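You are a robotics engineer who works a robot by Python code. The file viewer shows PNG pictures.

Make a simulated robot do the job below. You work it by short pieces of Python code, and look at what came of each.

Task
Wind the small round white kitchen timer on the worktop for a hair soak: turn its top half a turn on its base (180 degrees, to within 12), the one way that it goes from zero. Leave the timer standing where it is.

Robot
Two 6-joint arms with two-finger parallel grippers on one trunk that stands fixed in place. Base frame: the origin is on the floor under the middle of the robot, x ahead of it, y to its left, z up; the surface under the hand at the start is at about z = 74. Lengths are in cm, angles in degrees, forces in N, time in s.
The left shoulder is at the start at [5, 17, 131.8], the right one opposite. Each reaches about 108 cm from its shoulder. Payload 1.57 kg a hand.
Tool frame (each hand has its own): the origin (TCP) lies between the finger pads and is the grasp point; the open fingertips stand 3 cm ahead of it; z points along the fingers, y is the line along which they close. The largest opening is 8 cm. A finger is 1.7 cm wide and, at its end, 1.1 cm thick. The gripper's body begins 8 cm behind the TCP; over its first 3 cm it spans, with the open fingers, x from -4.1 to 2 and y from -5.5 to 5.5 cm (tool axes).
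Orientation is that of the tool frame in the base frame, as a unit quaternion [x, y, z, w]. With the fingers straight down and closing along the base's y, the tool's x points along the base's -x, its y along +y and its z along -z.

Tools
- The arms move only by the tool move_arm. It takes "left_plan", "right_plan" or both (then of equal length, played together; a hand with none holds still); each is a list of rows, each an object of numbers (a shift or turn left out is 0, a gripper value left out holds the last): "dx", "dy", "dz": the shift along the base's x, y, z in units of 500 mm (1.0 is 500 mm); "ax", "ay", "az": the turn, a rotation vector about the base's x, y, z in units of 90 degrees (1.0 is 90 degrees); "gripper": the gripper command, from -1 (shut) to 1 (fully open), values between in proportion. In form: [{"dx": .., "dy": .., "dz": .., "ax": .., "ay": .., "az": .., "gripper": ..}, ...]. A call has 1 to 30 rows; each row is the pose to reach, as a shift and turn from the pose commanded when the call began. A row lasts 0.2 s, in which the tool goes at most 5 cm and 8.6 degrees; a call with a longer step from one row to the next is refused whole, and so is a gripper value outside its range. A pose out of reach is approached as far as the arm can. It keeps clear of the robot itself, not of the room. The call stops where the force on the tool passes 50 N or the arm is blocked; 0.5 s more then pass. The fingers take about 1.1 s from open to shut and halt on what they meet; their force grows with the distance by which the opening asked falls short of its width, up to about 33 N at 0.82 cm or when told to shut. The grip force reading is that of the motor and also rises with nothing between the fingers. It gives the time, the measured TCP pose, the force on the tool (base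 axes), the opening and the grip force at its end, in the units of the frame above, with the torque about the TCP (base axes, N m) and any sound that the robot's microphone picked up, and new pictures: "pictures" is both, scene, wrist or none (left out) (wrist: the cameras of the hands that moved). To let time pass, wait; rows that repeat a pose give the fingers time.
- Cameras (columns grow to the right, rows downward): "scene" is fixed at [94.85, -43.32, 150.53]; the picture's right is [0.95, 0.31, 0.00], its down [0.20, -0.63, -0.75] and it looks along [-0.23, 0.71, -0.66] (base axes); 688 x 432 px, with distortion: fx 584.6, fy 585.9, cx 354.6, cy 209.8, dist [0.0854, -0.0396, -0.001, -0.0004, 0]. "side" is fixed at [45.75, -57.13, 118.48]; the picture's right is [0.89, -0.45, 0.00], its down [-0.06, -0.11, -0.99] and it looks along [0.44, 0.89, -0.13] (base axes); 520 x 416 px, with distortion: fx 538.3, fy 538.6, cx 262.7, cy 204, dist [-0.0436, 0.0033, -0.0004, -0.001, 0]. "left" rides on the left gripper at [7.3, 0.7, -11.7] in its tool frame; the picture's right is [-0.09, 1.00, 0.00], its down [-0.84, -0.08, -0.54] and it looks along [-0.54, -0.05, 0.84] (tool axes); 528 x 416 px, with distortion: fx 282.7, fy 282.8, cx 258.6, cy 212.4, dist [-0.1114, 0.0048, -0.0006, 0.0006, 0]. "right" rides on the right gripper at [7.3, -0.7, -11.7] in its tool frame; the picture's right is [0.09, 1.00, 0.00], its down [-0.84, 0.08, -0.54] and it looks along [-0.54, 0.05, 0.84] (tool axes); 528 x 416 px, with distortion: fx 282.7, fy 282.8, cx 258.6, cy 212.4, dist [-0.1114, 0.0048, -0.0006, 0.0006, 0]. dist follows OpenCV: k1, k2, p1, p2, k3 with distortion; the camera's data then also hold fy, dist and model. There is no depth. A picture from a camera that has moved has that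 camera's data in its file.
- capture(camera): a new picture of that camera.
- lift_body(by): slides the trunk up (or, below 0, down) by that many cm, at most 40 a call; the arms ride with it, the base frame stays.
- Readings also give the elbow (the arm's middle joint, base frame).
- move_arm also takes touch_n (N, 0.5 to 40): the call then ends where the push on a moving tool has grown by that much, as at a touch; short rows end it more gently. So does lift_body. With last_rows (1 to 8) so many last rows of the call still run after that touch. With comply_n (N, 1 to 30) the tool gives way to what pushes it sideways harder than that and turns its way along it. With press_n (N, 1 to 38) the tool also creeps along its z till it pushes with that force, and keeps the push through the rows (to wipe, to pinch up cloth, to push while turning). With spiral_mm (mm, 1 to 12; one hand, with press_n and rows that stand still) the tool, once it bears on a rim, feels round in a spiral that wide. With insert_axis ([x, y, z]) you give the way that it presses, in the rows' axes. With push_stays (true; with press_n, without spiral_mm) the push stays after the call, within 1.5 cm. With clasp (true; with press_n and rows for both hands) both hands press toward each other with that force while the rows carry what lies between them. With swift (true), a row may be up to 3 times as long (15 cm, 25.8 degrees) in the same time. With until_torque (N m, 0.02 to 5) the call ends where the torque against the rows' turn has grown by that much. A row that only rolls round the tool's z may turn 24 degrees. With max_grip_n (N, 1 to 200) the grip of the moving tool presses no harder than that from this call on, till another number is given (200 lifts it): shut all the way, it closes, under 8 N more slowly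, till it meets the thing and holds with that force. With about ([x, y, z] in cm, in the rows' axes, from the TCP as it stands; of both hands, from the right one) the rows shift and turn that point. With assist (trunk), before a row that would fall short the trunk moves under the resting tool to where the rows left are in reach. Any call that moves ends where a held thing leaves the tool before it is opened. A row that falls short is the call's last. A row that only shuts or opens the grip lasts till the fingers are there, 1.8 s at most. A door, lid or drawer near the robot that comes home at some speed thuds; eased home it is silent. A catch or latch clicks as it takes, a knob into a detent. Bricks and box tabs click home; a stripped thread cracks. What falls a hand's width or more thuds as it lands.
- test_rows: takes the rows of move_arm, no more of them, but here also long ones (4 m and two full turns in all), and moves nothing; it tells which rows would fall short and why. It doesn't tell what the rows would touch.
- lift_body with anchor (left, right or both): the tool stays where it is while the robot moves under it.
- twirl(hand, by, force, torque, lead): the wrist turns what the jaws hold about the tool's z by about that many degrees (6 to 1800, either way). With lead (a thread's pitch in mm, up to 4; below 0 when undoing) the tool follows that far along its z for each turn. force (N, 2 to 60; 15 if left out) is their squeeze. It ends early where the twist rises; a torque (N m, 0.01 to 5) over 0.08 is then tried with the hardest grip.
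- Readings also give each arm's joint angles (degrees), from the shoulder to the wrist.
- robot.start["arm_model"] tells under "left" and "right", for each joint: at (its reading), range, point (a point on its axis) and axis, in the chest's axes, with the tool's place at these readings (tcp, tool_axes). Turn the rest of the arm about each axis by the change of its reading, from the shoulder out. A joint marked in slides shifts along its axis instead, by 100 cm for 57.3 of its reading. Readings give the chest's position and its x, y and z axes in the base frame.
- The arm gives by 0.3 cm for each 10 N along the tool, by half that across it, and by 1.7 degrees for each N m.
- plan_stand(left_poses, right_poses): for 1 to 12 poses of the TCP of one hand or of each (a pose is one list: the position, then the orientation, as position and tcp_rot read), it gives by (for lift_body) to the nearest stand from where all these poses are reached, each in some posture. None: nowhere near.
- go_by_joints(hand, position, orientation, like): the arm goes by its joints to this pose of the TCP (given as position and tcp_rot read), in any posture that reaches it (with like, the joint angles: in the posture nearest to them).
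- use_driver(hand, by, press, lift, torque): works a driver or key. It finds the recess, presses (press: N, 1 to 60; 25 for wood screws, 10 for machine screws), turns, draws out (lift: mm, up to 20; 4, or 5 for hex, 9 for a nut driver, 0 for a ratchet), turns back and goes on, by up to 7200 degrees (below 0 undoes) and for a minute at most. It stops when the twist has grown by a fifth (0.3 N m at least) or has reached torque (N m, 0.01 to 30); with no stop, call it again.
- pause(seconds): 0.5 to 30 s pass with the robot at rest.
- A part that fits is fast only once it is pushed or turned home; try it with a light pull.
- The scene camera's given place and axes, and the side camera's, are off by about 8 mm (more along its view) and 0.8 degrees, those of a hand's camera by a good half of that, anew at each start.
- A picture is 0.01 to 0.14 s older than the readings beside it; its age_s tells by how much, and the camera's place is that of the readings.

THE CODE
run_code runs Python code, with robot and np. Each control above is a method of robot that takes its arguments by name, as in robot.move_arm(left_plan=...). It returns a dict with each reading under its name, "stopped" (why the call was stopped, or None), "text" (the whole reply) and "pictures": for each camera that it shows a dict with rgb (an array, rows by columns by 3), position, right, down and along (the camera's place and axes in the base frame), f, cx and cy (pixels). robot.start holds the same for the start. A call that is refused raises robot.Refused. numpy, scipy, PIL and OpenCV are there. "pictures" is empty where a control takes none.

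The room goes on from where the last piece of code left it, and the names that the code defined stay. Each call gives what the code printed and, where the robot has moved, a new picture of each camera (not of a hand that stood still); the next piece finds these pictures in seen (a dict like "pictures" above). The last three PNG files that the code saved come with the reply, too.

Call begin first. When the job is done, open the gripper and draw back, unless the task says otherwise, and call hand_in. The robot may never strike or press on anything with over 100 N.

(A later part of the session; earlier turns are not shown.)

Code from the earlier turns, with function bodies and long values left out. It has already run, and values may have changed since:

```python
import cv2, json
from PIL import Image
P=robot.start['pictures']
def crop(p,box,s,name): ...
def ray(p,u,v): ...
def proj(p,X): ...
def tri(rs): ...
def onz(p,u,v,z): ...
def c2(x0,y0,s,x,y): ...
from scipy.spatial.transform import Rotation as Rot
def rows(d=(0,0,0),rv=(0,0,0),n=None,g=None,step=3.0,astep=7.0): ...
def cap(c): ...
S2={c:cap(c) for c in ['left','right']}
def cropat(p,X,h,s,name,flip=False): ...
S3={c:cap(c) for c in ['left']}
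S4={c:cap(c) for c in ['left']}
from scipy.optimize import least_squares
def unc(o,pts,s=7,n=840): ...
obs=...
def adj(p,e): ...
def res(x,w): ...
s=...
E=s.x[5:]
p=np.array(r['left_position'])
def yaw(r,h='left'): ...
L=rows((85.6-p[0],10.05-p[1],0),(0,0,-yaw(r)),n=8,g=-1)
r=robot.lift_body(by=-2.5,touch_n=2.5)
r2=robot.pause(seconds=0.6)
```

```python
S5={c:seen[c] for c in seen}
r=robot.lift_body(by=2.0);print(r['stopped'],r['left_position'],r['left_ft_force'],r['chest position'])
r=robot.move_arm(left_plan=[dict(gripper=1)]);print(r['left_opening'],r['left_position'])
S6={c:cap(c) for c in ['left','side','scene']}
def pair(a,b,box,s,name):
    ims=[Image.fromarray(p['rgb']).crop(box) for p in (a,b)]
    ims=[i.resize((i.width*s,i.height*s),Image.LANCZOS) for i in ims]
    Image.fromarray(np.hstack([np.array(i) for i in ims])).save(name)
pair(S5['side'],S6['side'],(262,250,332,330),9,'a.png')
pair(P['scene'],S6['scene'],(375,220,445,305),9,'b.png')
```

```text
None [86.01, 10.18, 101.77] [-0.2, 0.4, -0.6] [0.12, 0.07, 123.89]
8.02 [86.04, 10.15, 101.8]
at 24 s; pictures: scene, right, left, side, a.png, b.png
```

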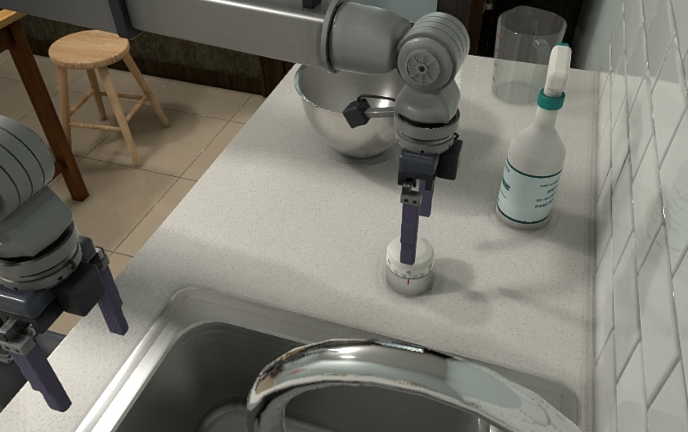

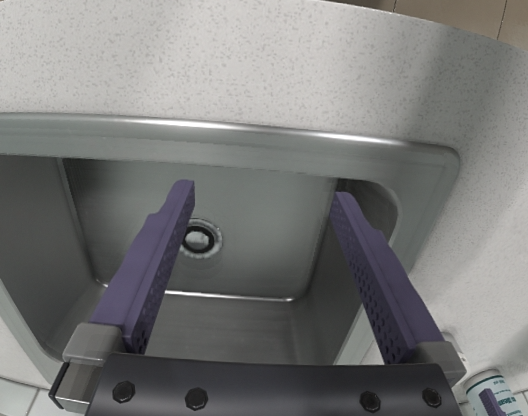

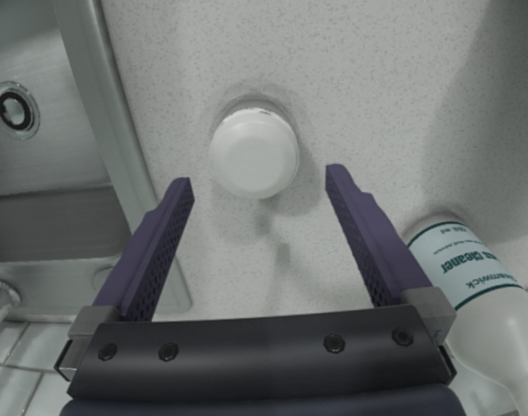

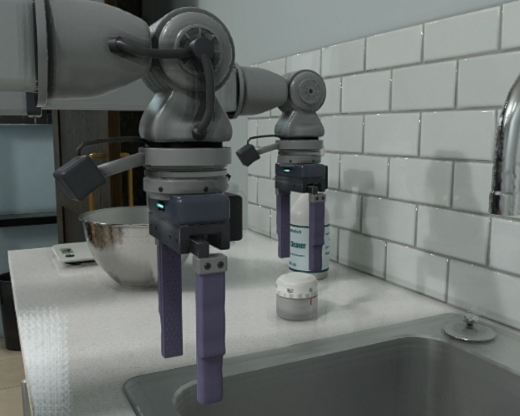

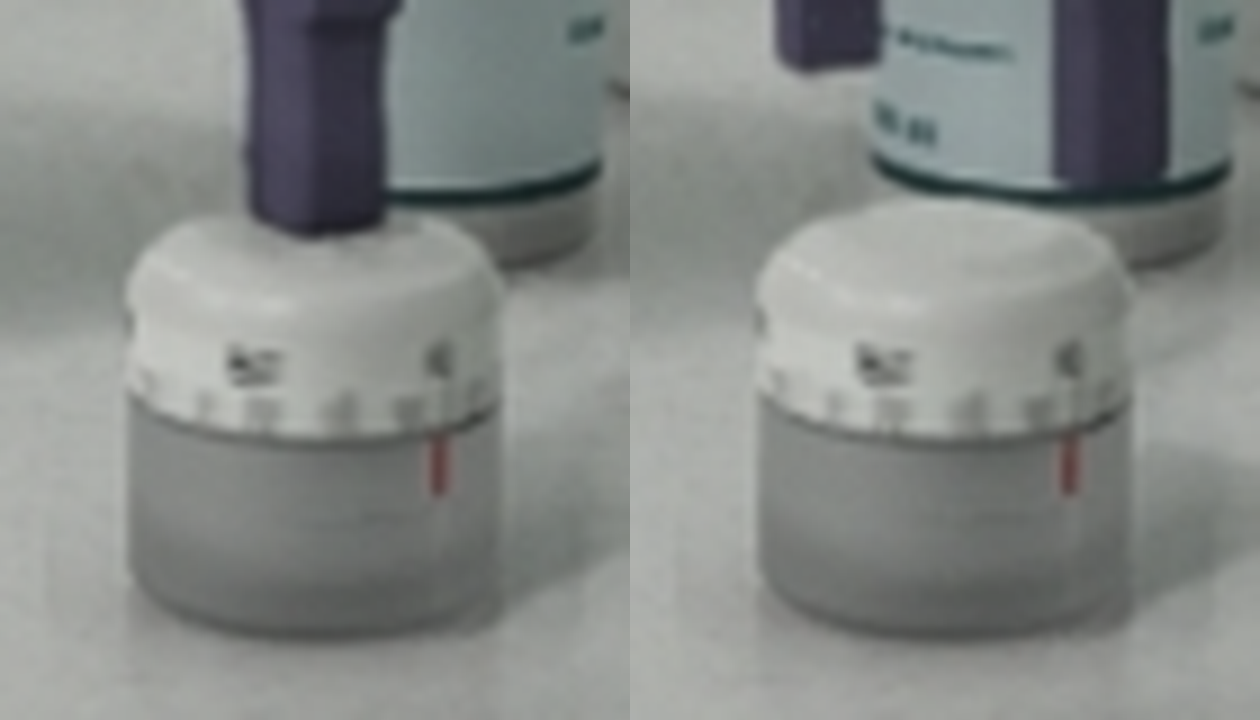

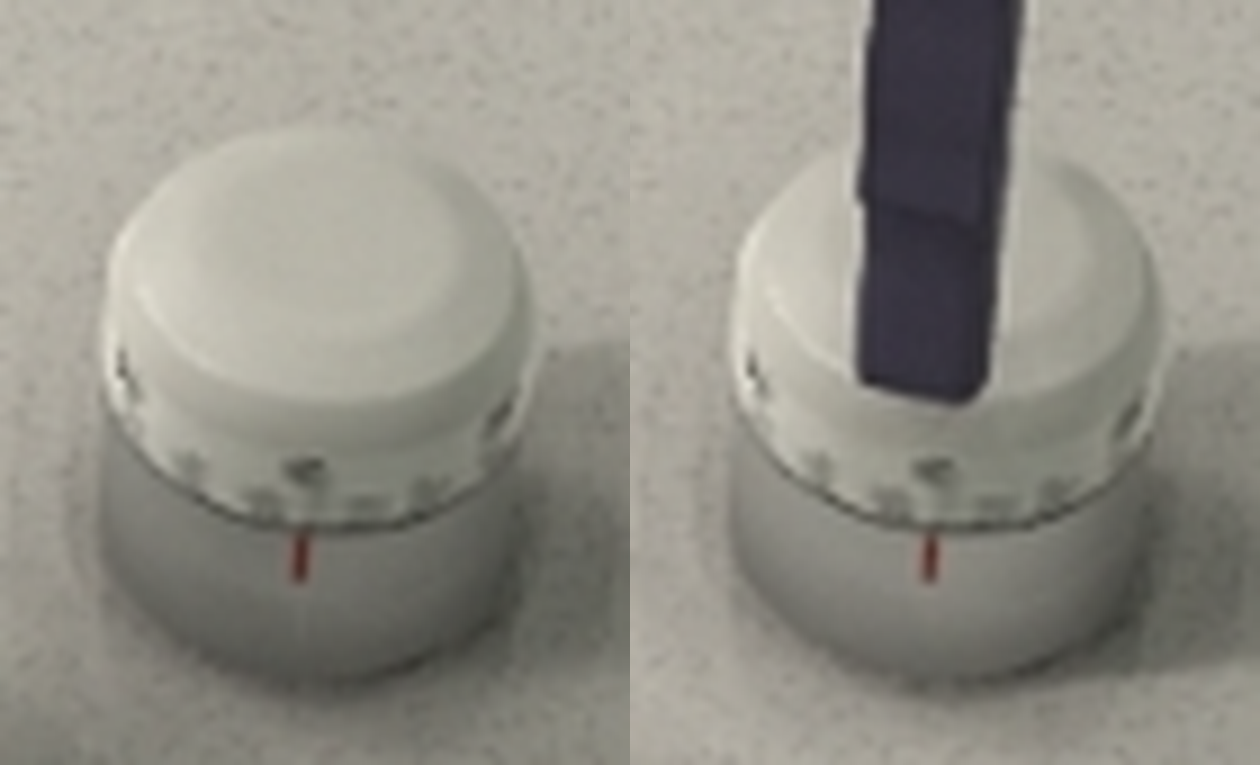

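```python
def show(r,h='left'):
    M=Rot.from_quat(r[h+'_tcp_rot']).as_matrix()
    print('t',r['clock'],'stop',r['stopped'],'p',r[h+'_position'],'yaw %.1f'%yaw(r,h),'z',np.round(M[:,2],3),'F',r[h+'_ft_force'],'M',r[h+'_moment'],'open',r[h+'_opening'],'g',r[h+'_grasp_force'])
C=np.array([85.6,10.05])
p=np.array(r['left_position']);M=Rot.from_quat(r['left_tcp_rot']).as_matrix()
show(r)
r=robot.move_arm(left_plan=rows((C[0]-p[0],C[1]-p[1],0),(0,0,90),n=12));show(r)
r=robot.lift_body(by=-1.2);show(r)
S7={'left':cap('left')}
q=adj(S7['left'],E)
im=Image.fromarray(q['rgb']).crop((160,60,360,240)).resize((1000,900),Image.LANCZOS);a=np.array(im)
th=np.linspace(0,2*np.pi,72)
for z in (94.1,95.9):
    for u,v in proj(q,np.stack([C[0]+3.05*np.cos(th),C[1]+3.05*np.sin(th),z+0*th],1)):
        cv2.circle(a,(int((u+.5-160)*5),int((v+.5-60)*5)),1,(255,0,0),-1)
M=Rot.from_quat(r['left_tcp_rot']).as_matrix();p=np.array(r['left_position'])
for sx in(-1,1):
  for sy in (-1,1):
    u,v=proj(q,p+M@np.array([.85*sx,4*sy,3]))[0];cv2.circle(a,(int((u+.5-160)*5),int((v+.5-60)*5)),3,(0,255,0),-1)
Image.fromarray(a).save('a.png')
```

```text
t 24.2 stop None p [86.04, 10.15, 101.8] yaw 0.1 z [ 0.008 -0.006 -1.   ] F [0.0, -0.3, -0.5] M [-0.03, -0.03, 0.0] open 8.02 g 0.0
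t 27.1 stop None p [85.48, 10.16, 101.94] yaw 90.0 z [ 0.004  0.013 -1.   ] F [-0.1, -0.7, -0.3] M [0.02, 0.01, 0.01] open 8.02 g 0.0
t 27.8 stop None p [85.56, 10.21, 100.65] yaw 89.8 z [ 0.006  0.011 -1.   ] F [1.0, -1.2, -0.1] M [-0.02, -0.02, 0.0] open 8.02 g 0.0
at 28 s; pictures: scene, right, left, side, a.png
```

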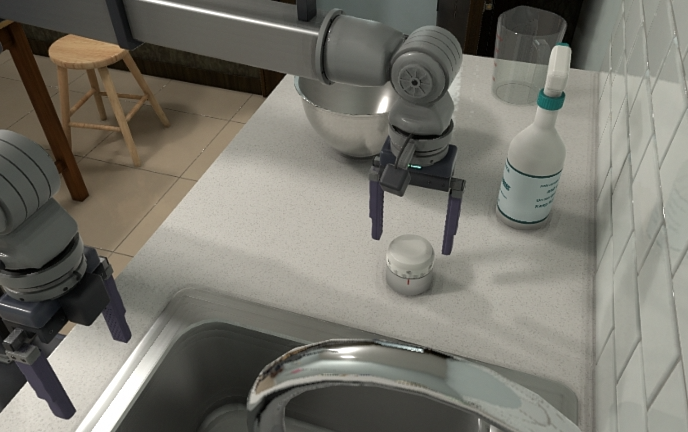

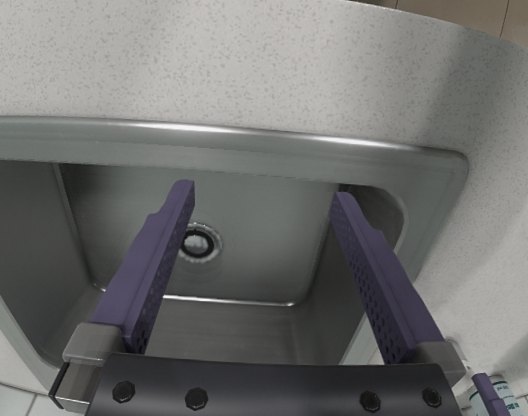

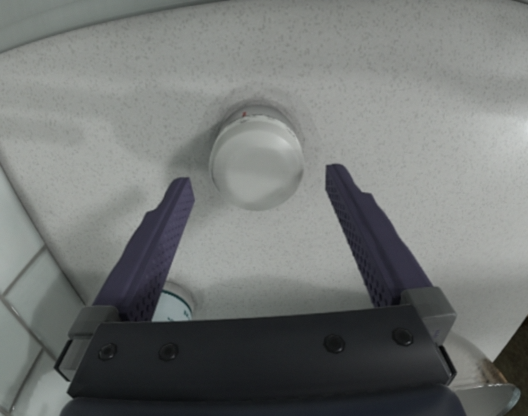

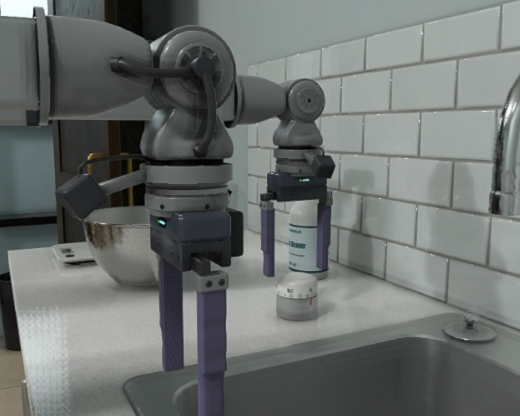

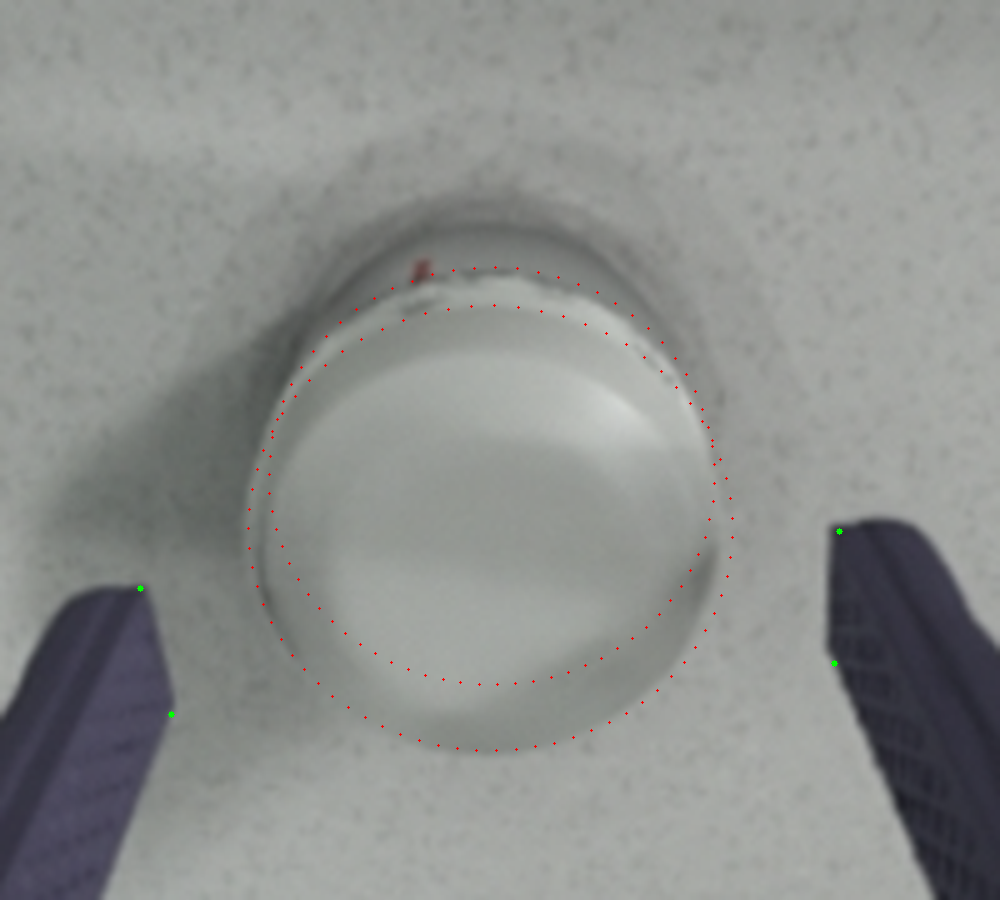

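```python
C=np.array([85.66,10.05])
def level(r):
    M=Rot.from_quat(r['left_tcp_rot']).as_matrix();return np.degrees(np.cross(M[:,2],[0,0,-1.]))
p=np.array(r['left_position'])
r=robot.move_arm(left_plan=rows((C[0]-p[0],C[1]-p[1],0),level(r),n=3));show(r)
r=robot.lift_body(by=97.9-r['left_position'][2]);show(r)
S8={c:cap(c) for c in ['left','side','scene']}
crop(S8['side'],(250,240,345,330),9,'a.png');crop(S8['left'],(160,80,360,260),5,'b.png')
```

```text
t 28.8 stop None p [85.55, 9.91, 100.83] yaw 89.8 z [ 0.001  0.001 -1.   ] F [-0.3, 0.2, -0.5] M [-0.02, 0.01, 0.02] open 8.02 g 0.1
t 29.8 stop None p [85.53, 9.99, 97.7] yaw 89.8 z [ 0.001  0.001 -1.   ] F [-1.1, 0.3, 0.3] M [-0.01, 0.0, -0.03] open 8.02 g 0.0
at 30 s; pictures: scene, right, left, side, a.png, b.png
```

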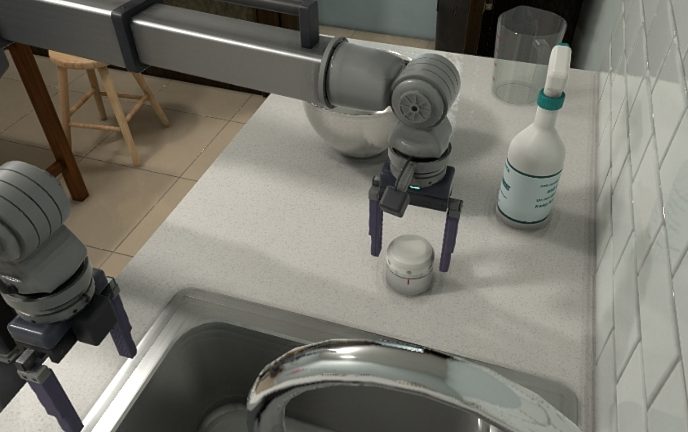

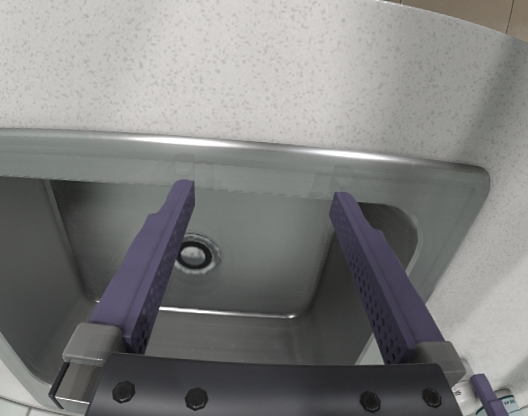

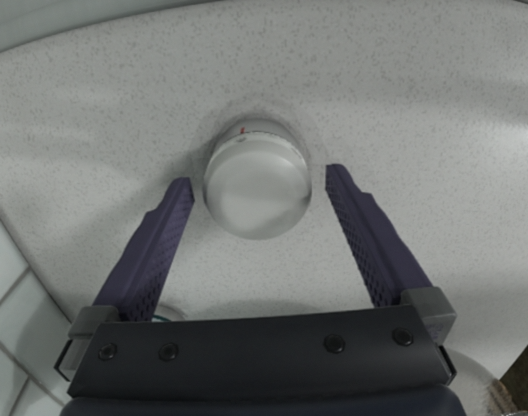

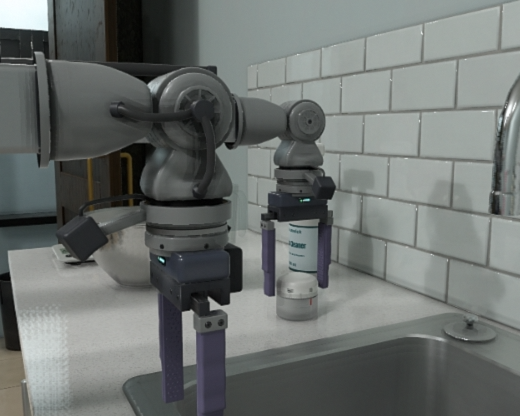

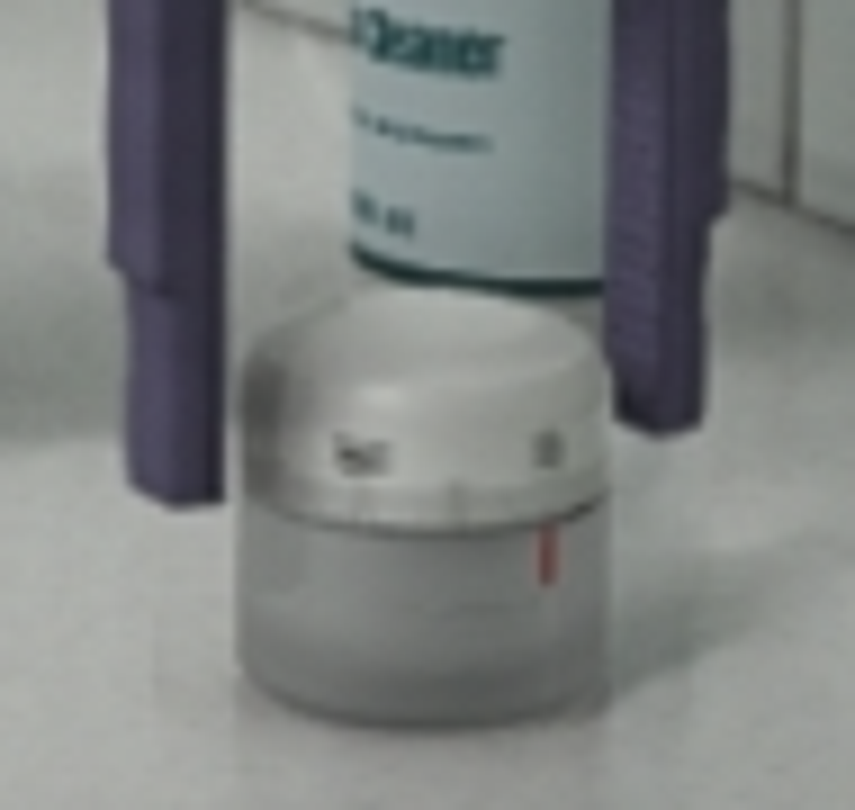

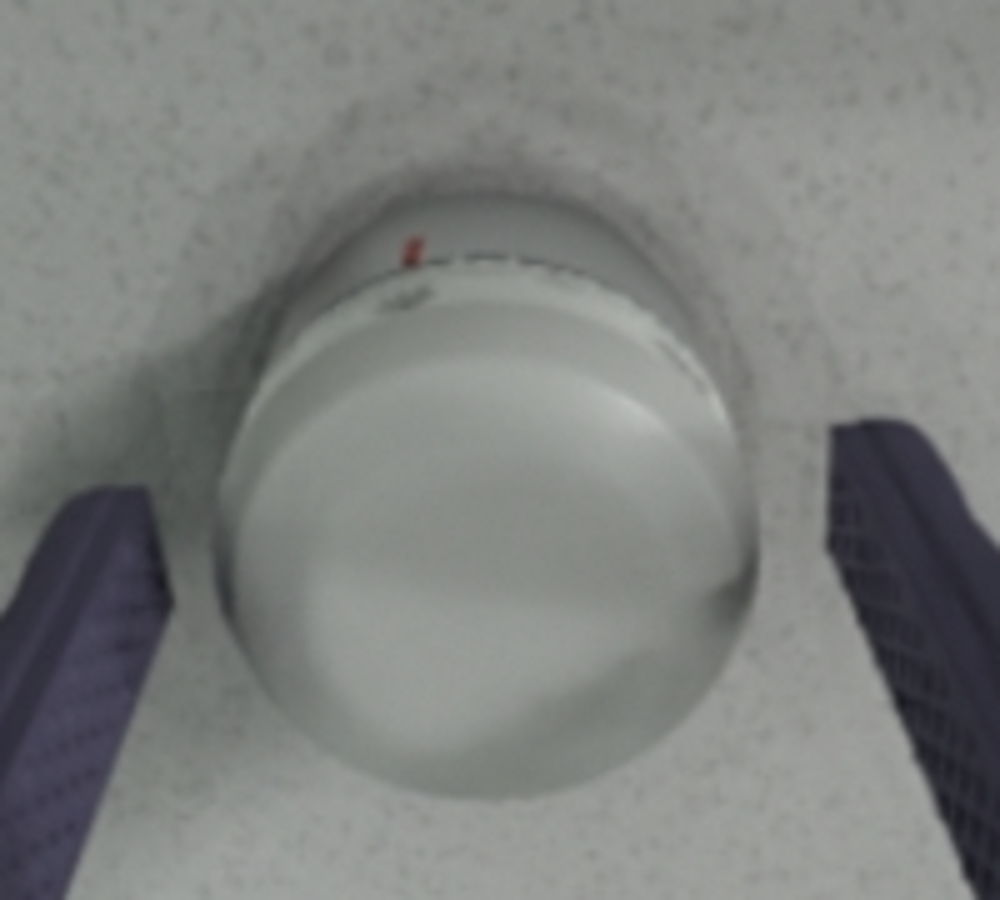

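```python
r=robot.lift_body(by=0.25);show(r)
p=np.array(r['left_position'])
r=robot.move_arm(left_plan=rows((C[0]-p[0],C[1]-p[1],0),n=2));show(r)
r=robot.move_arm(left_plan=[dict(gripper=0.62)]);show(r)
r=robot.move_arm(left_plan=[dict(gripper=-1)],max_grip_n=30);show(r)
r=robot.pause(seconds=0.8);show(r)
S9={c:cap(c) for c in ['left','side','scene']}
crop(S9['side'],(250,240,345,330),9,'a.png');crop(S9['left'],(160,80,360,260),5,'b.png')
```

```text
t 30.5 stop None p [85.46, 9.93, 97.97] yaw 89.8 z [ 0.001  0.001 -1.   ] F [0.7, -0.5, -0.2] M [0.0, 0.01, 0.0] open 8.02 g 0.0
t 31.2 stop None p [85.86, 10.1, 97.95] yaw 89.8 z [ 0.     0.003 -1.   ] F [0.1, 0.8, -0.5] M [0.01, 0.03, -0.04] open 8.02 g 0.0
t 32.2 stop None p [85.9, 10.07, 97.95] yaw 89.9 z [-0.    -0.003 -1.   ] F [0.7, 0.4, 0.5] M [0.03, -0.03, -0.03] open 6.48 g 0.3
t 33.3 stop None p [85.85, 10.07, 97.96] yaw 89.9 z [-0.001 -0.001 -1.   ] F [-0.1, -0.1, 1.6] M [-0.02, -0.03, 0.02] open 6.04 g 33.1
t 34.1 stop None p [85.84, 10.06, 97.96] yaw 89.9 z [-0.001 -0.001 -1.   ] F [0.8, 0.9, 1.1] M [-0.03, -0.06, -0.02] open 6.04 g 32.1
at 34 s; pictures: scene, left, side, a.png, b.png
```

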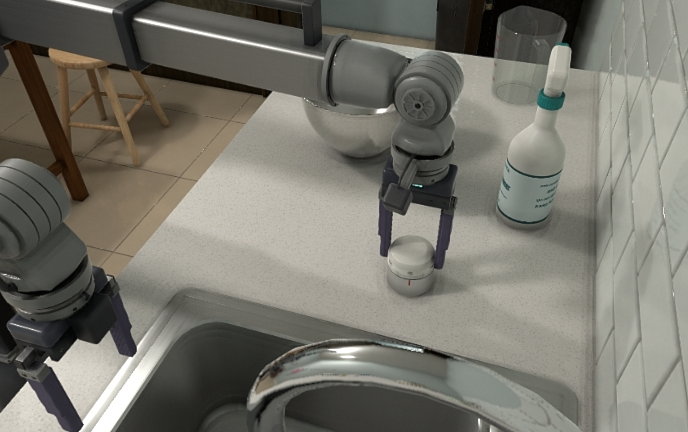

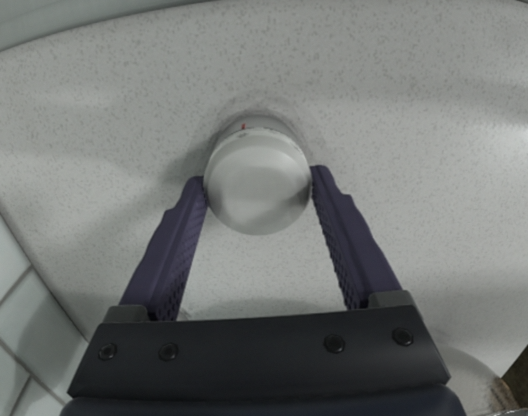

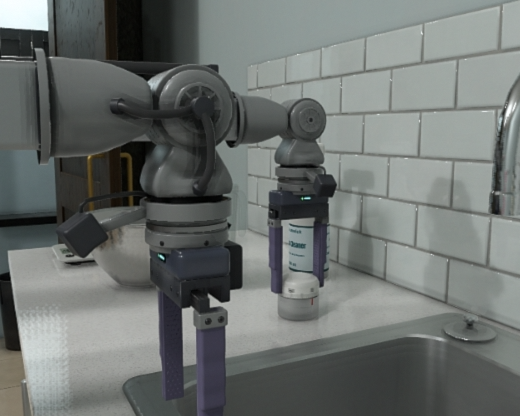

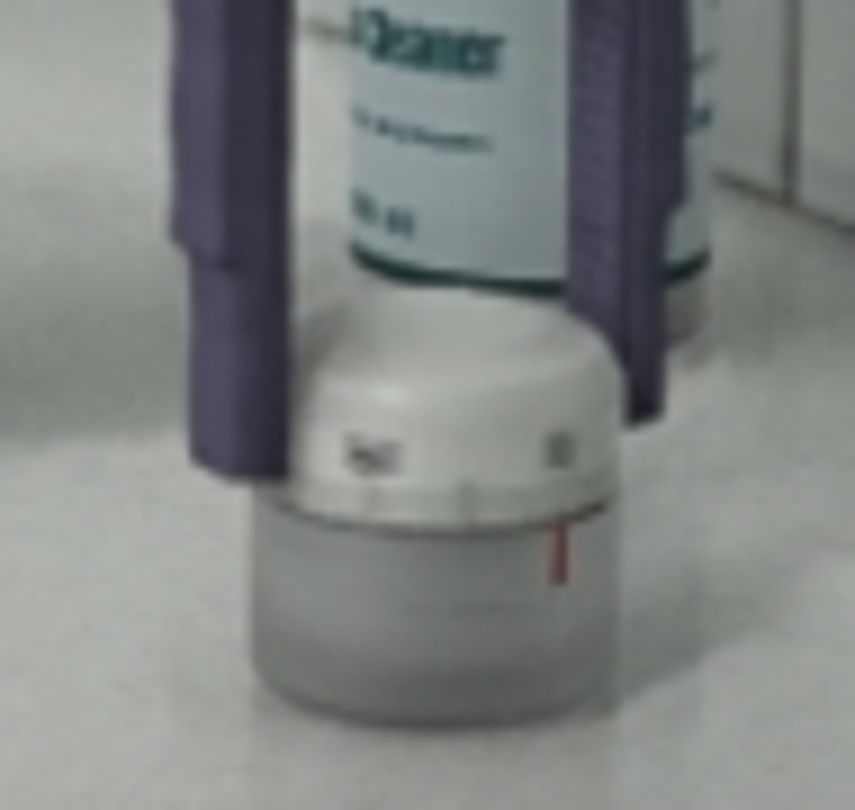

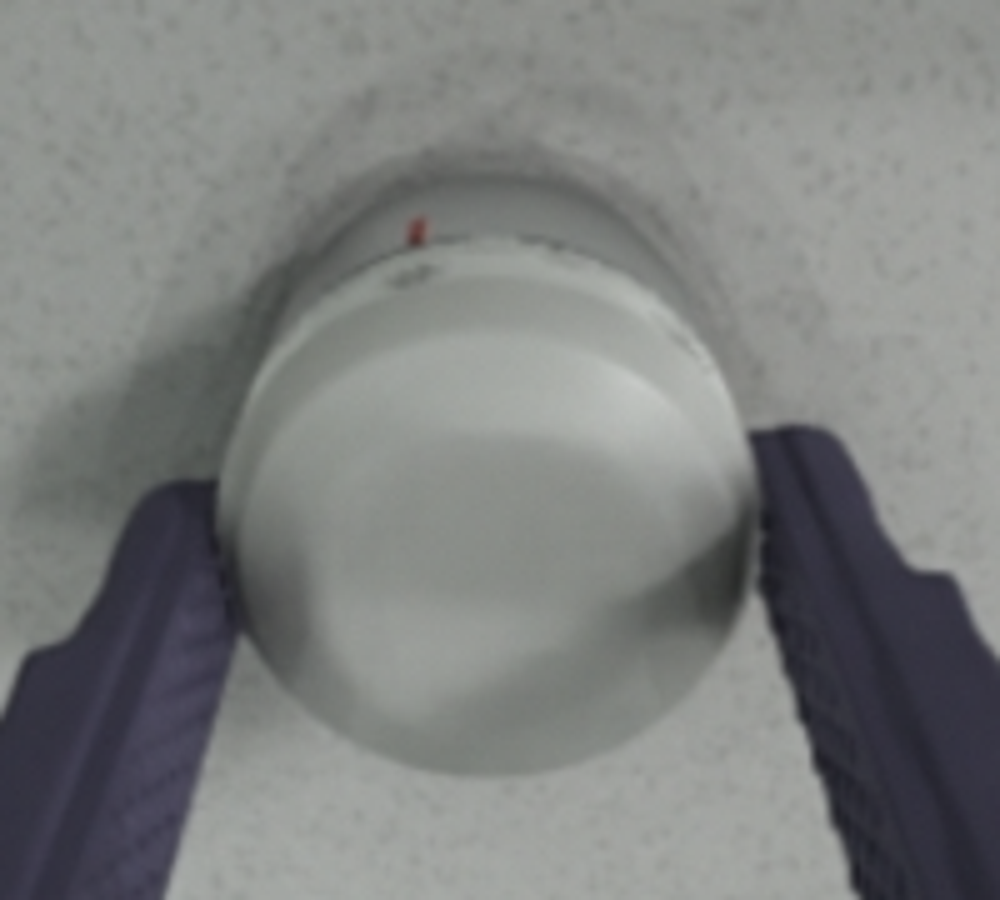

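```python
for i in range(8):
    try:
        r=robot.lift_body(by=-0.06)
    except Exception as e:
        print('refused',e);break
    r=robot.pause(seconds=0.5);show(r);print(r['chest position'],r['trunk travel left (down, up)'])
    if r['left_ft_force'][2]>10:break
```

```text
t 35.1 stop None p [85.84, 10.05, 97.96] yaw 89.9 z [-0.001 -0.001 -1.   ] F [0.5, -0.2, 1.0] M [-0.03, -0.09, -0.01] open 6.04 g 32.9
[0.04, 0.03, 119.94] [-70.6, 26.4]
t 36.2 stop None p [85.83, 10.06, 97.95] yaw 89.9 z [-0.001 -0.001 -1.   ] F [1.9, -0.9, 16.0] M [0.02, -0.05, -0.02] open 6.04 g 32.6
[-0.11, 0.02, 119.91] [-70.5, 26.5]
at 36 s; pictures: scene, side
```

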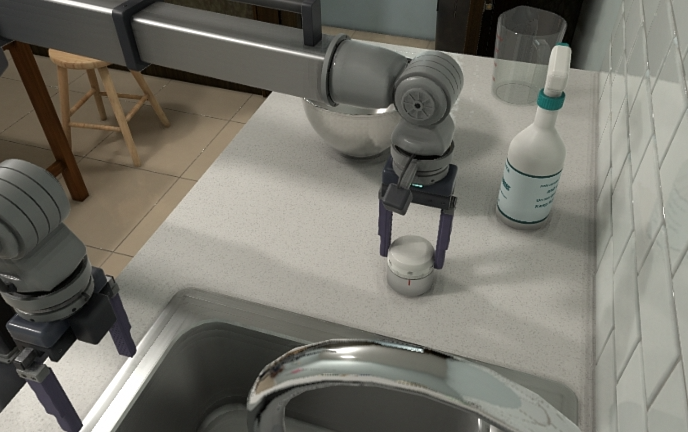

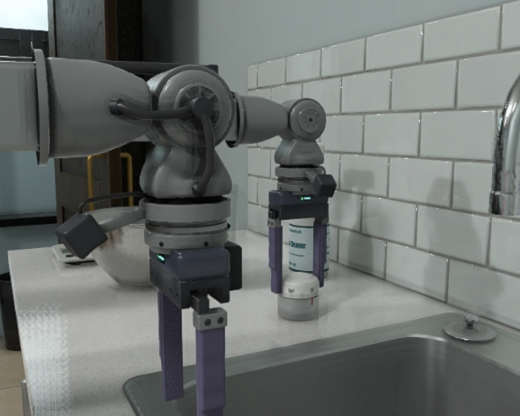

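```python
r=robot.move_arm(left_plan=rows(rv=(0,0,-20),n=8),until_torque=0.35);show(r);print(r['text'].splitlines()[-2:])
r=robot.pause(seconds=0.5);show(r)
S10={c:cap(c) for c in ['left','side','scene']}
pair(S9['side'],S10['side'],(262,250,332,330),9,'a.png');pair(S9['scene'],S10['scene'],(375,220,445,305),9,'b.png');pair(S9['left'],S10['left'],(185,95,335,245),4,'c.png')
```

```text
t 38.1 stop None p [85.85, 10.07, 97.95] yaw 70.0 z [ 0.002 -0.006 -1.   ] F [5.0, 0.7, 20.8] M [-0.2, 0.05, 0.08] open 6.04 g 32.0
['chest axes: [[1.0, 0.0, 0.0005], [0.0, 1.0, 0.0003], [-0.0005, -0.0003, 1.0]]', 'stops so far: 1, the hardest at 62 N']
t 38.6 stop None p [85.85, 10.08, 97.95] yaw 70.0 z [-0.   -0.01 -1.  ] F [3.5, -0.3, 19.7] M [-0.08, 0.05, 0.02] open 6.04 g 32.7
at 39 s; pictures: scene, left, side, a.png, b.png, c.png
```

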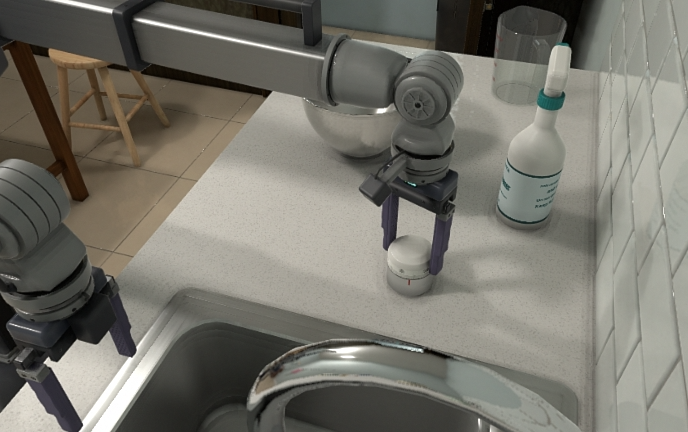

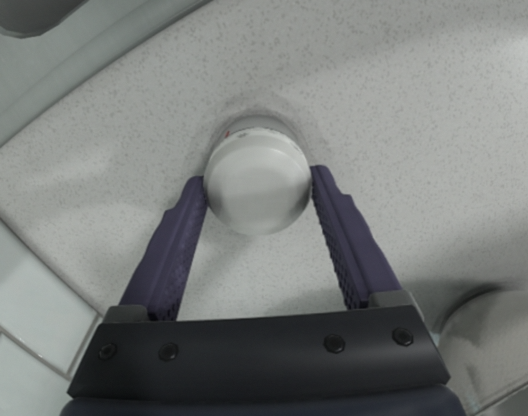

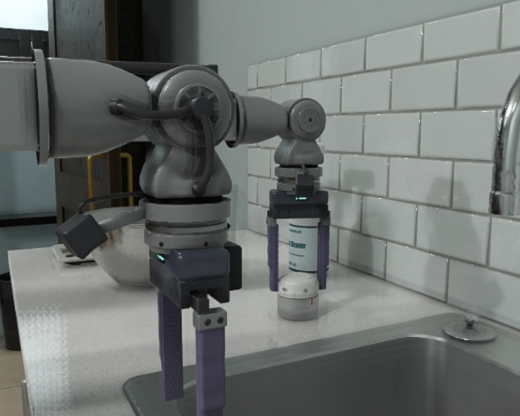

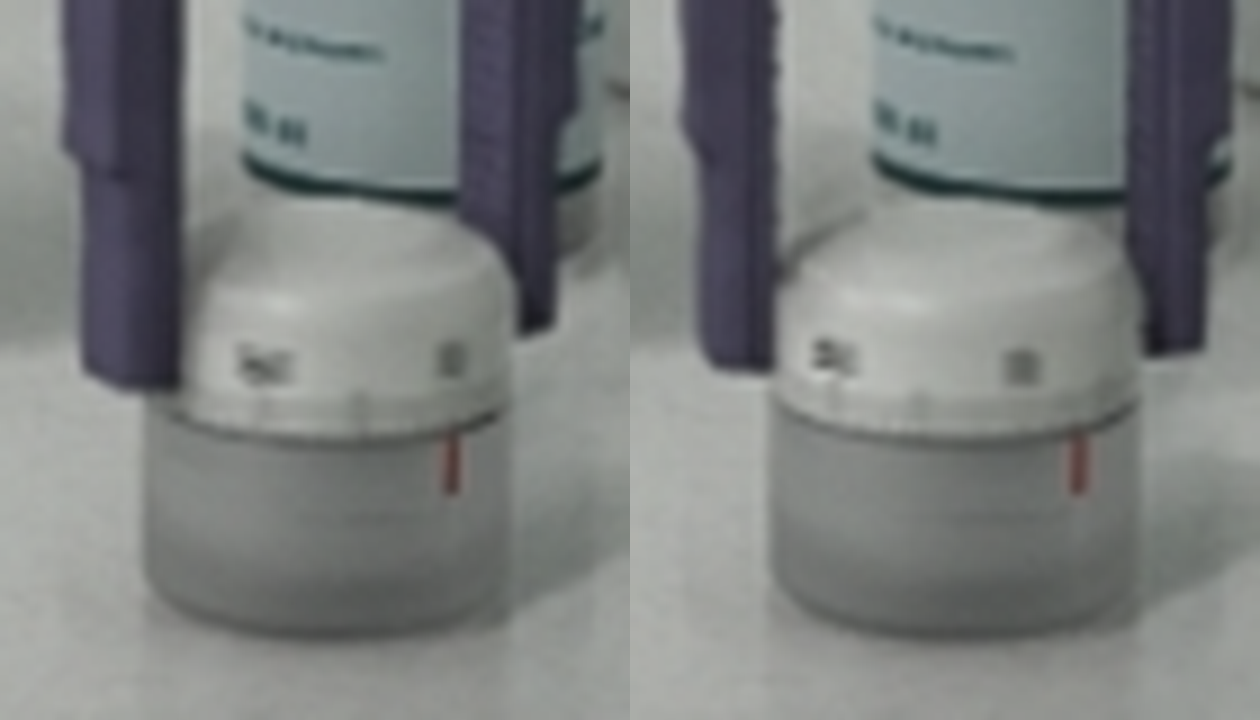

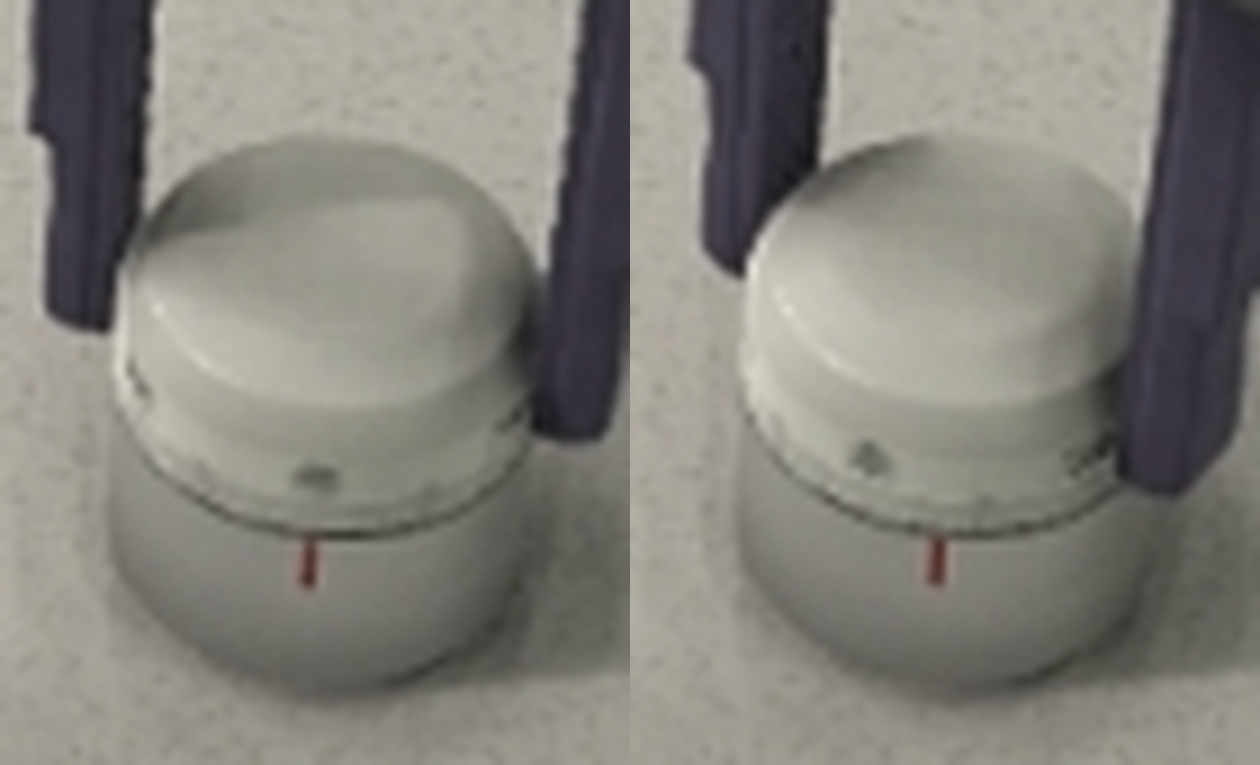

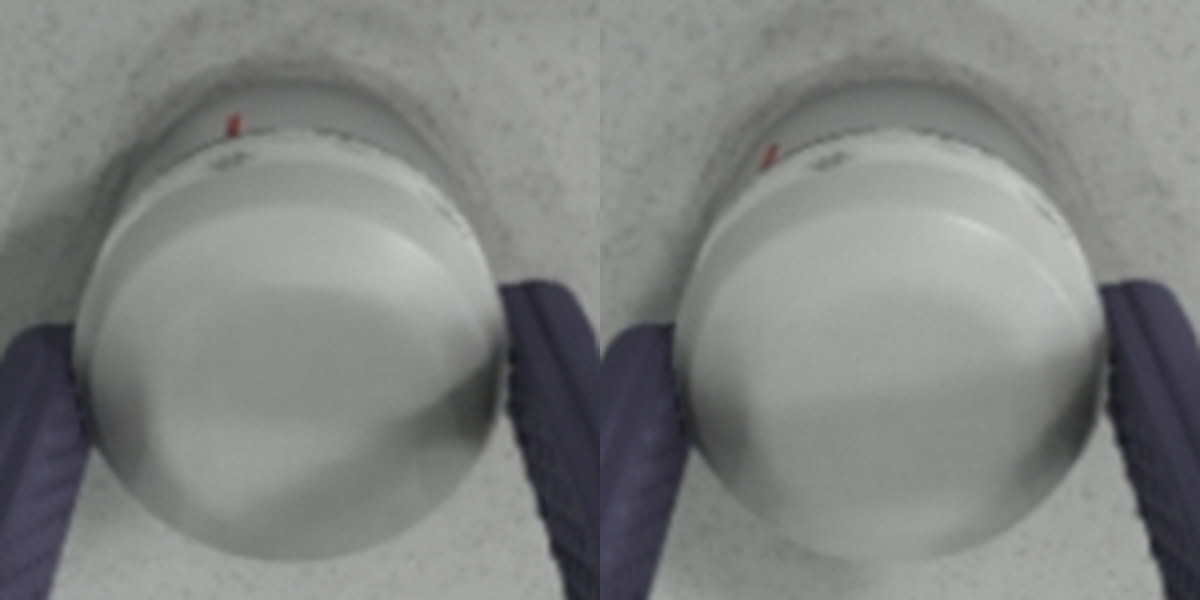

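```python
for i in range(2):
    r=robot.move_arm(left_plan=rows(rv=(0,0,-40),n=8),until_torque=0.35);show(r)
    if r['stopped'] or not 8<r['left_ft_force'][2]<35:break
S11={c:cap(c) for c in ['left','side','scene']}
pair(S9['side'],S11['side'],(262,250,332,330),9,'a.png');pair(S9['scene'],S11['scene'],(375,220,445,305),9,'b.png');pair(S9['left'],S11['left'],(185,95,335,245),4,'c.png')
```

```text
t 40.5 stop None p [85.83, 10.05, 97.98] yaw 30.3 z [-0.006 -0.002 -1.   ] F [3.0, -1.7, 16.8] M [-0.17, -0.02, 0.01] open 6.04 g 32.9
t 42.4 stop None p [85.82, 9.92, 97.96] yaw -9.9 z [-0.006  0.001 -1.   ] F [0.6, -3.5, 14.9] M [0.03, -0.01, -0.01] open 6.04 g 32.6
at 42 s; pictures: scene, left, side, a.png, b.png, c.png
```

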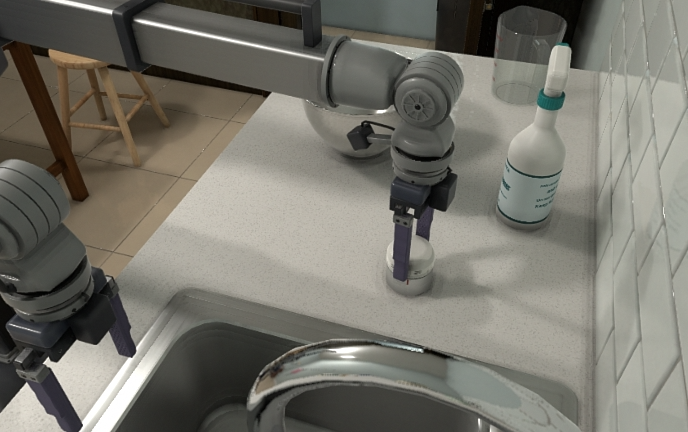

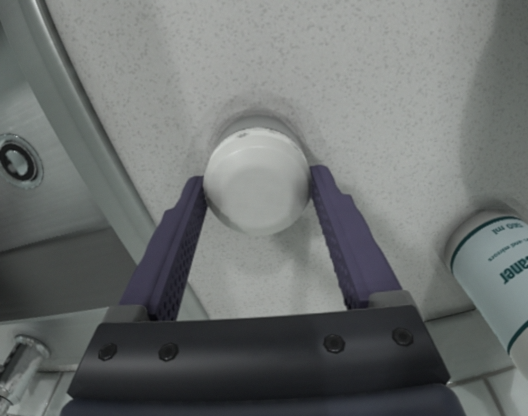

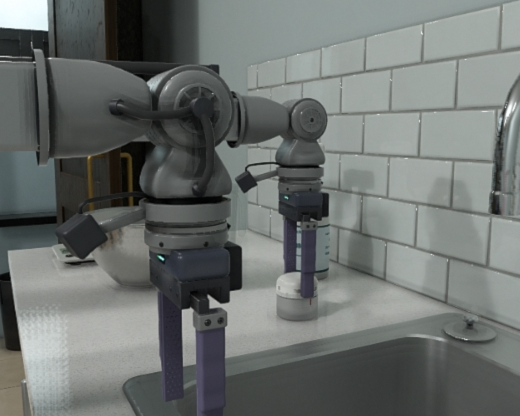

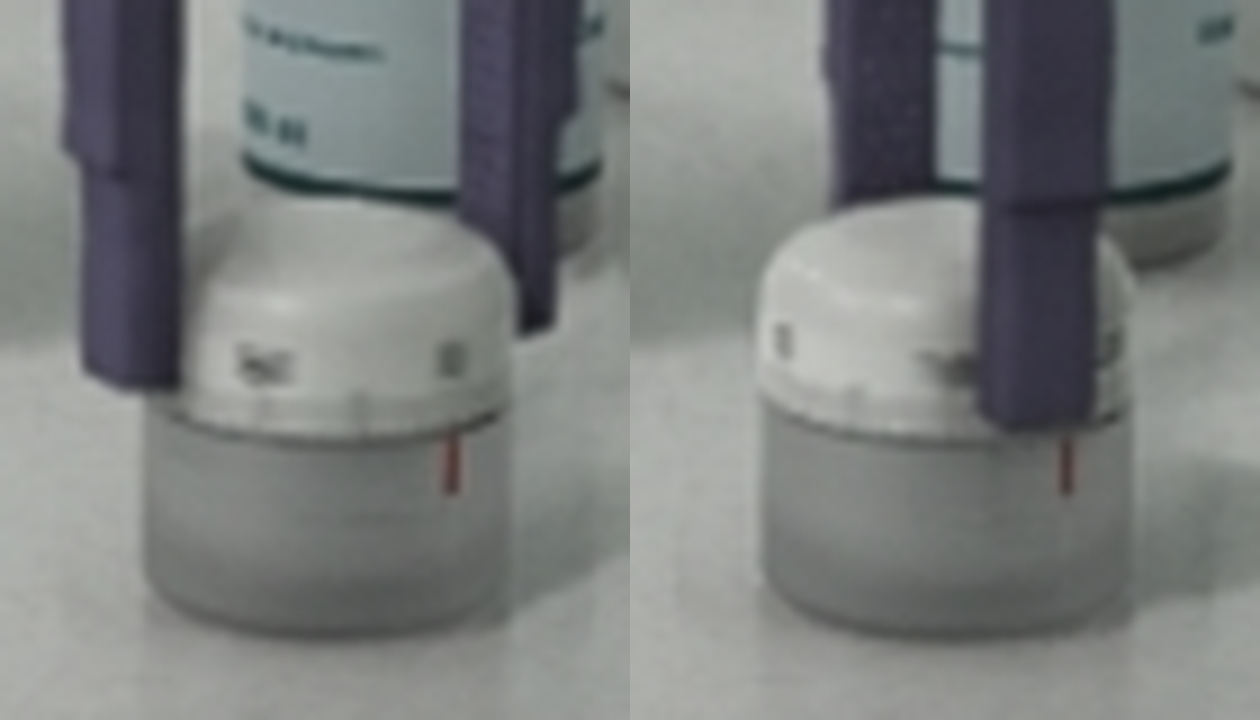

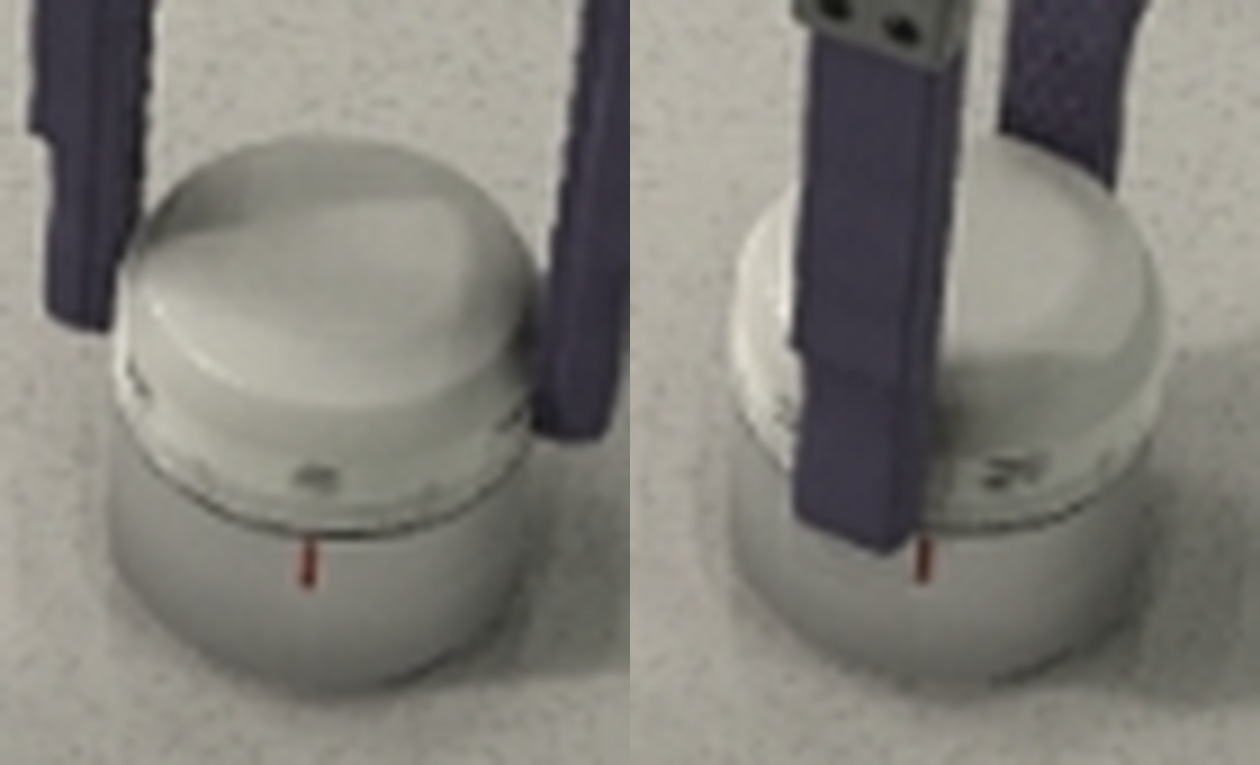

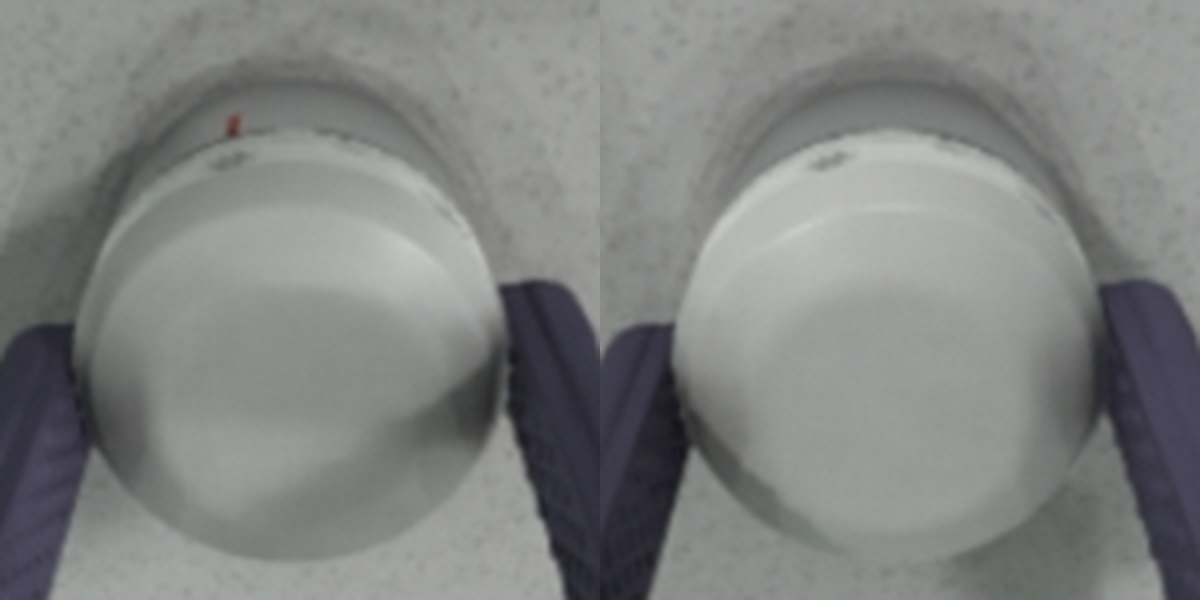

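```python
for i in range(2):
    r=robot.move_arm(left_plan=rows(rv=(0,0,-41),n=8),until_torque=0.35);show(r)
    if r['stopped'] or not 8<r['left_ft_force'][2]<35:break
S12={c:cap(c) for c in ['left','side','scene']}
pair(S9['side'],S12['side'],(262,250,332,330),9,'a.png');pair(S9['scene'],S12['scene'],(375,220,445,305),9,'b.png');pair(S9['left'],S12['left'],(185,95,335,245),4,'c.png')
```

```text
t 44.4 stop None p [85.69, 9.82, 97.9] yaw -51.2 z [-0.002  0.005 -1.   ] F [-0.1, -2.6, 15.3] M [0.03, 0.04, 0.06] open 6.04 g 32.4
t 46.3 stop None p [85.69, 9.97, 97.97] yaw -91.8 z [-0.001  0.004 -1.   ] F [-2.2, -2.1, 11.7] M [0.02, -0.04, 0.03] open 6.04 g 32.3
at 46 s; pictures: scene, left, side, a.png, b.png, c.png
```

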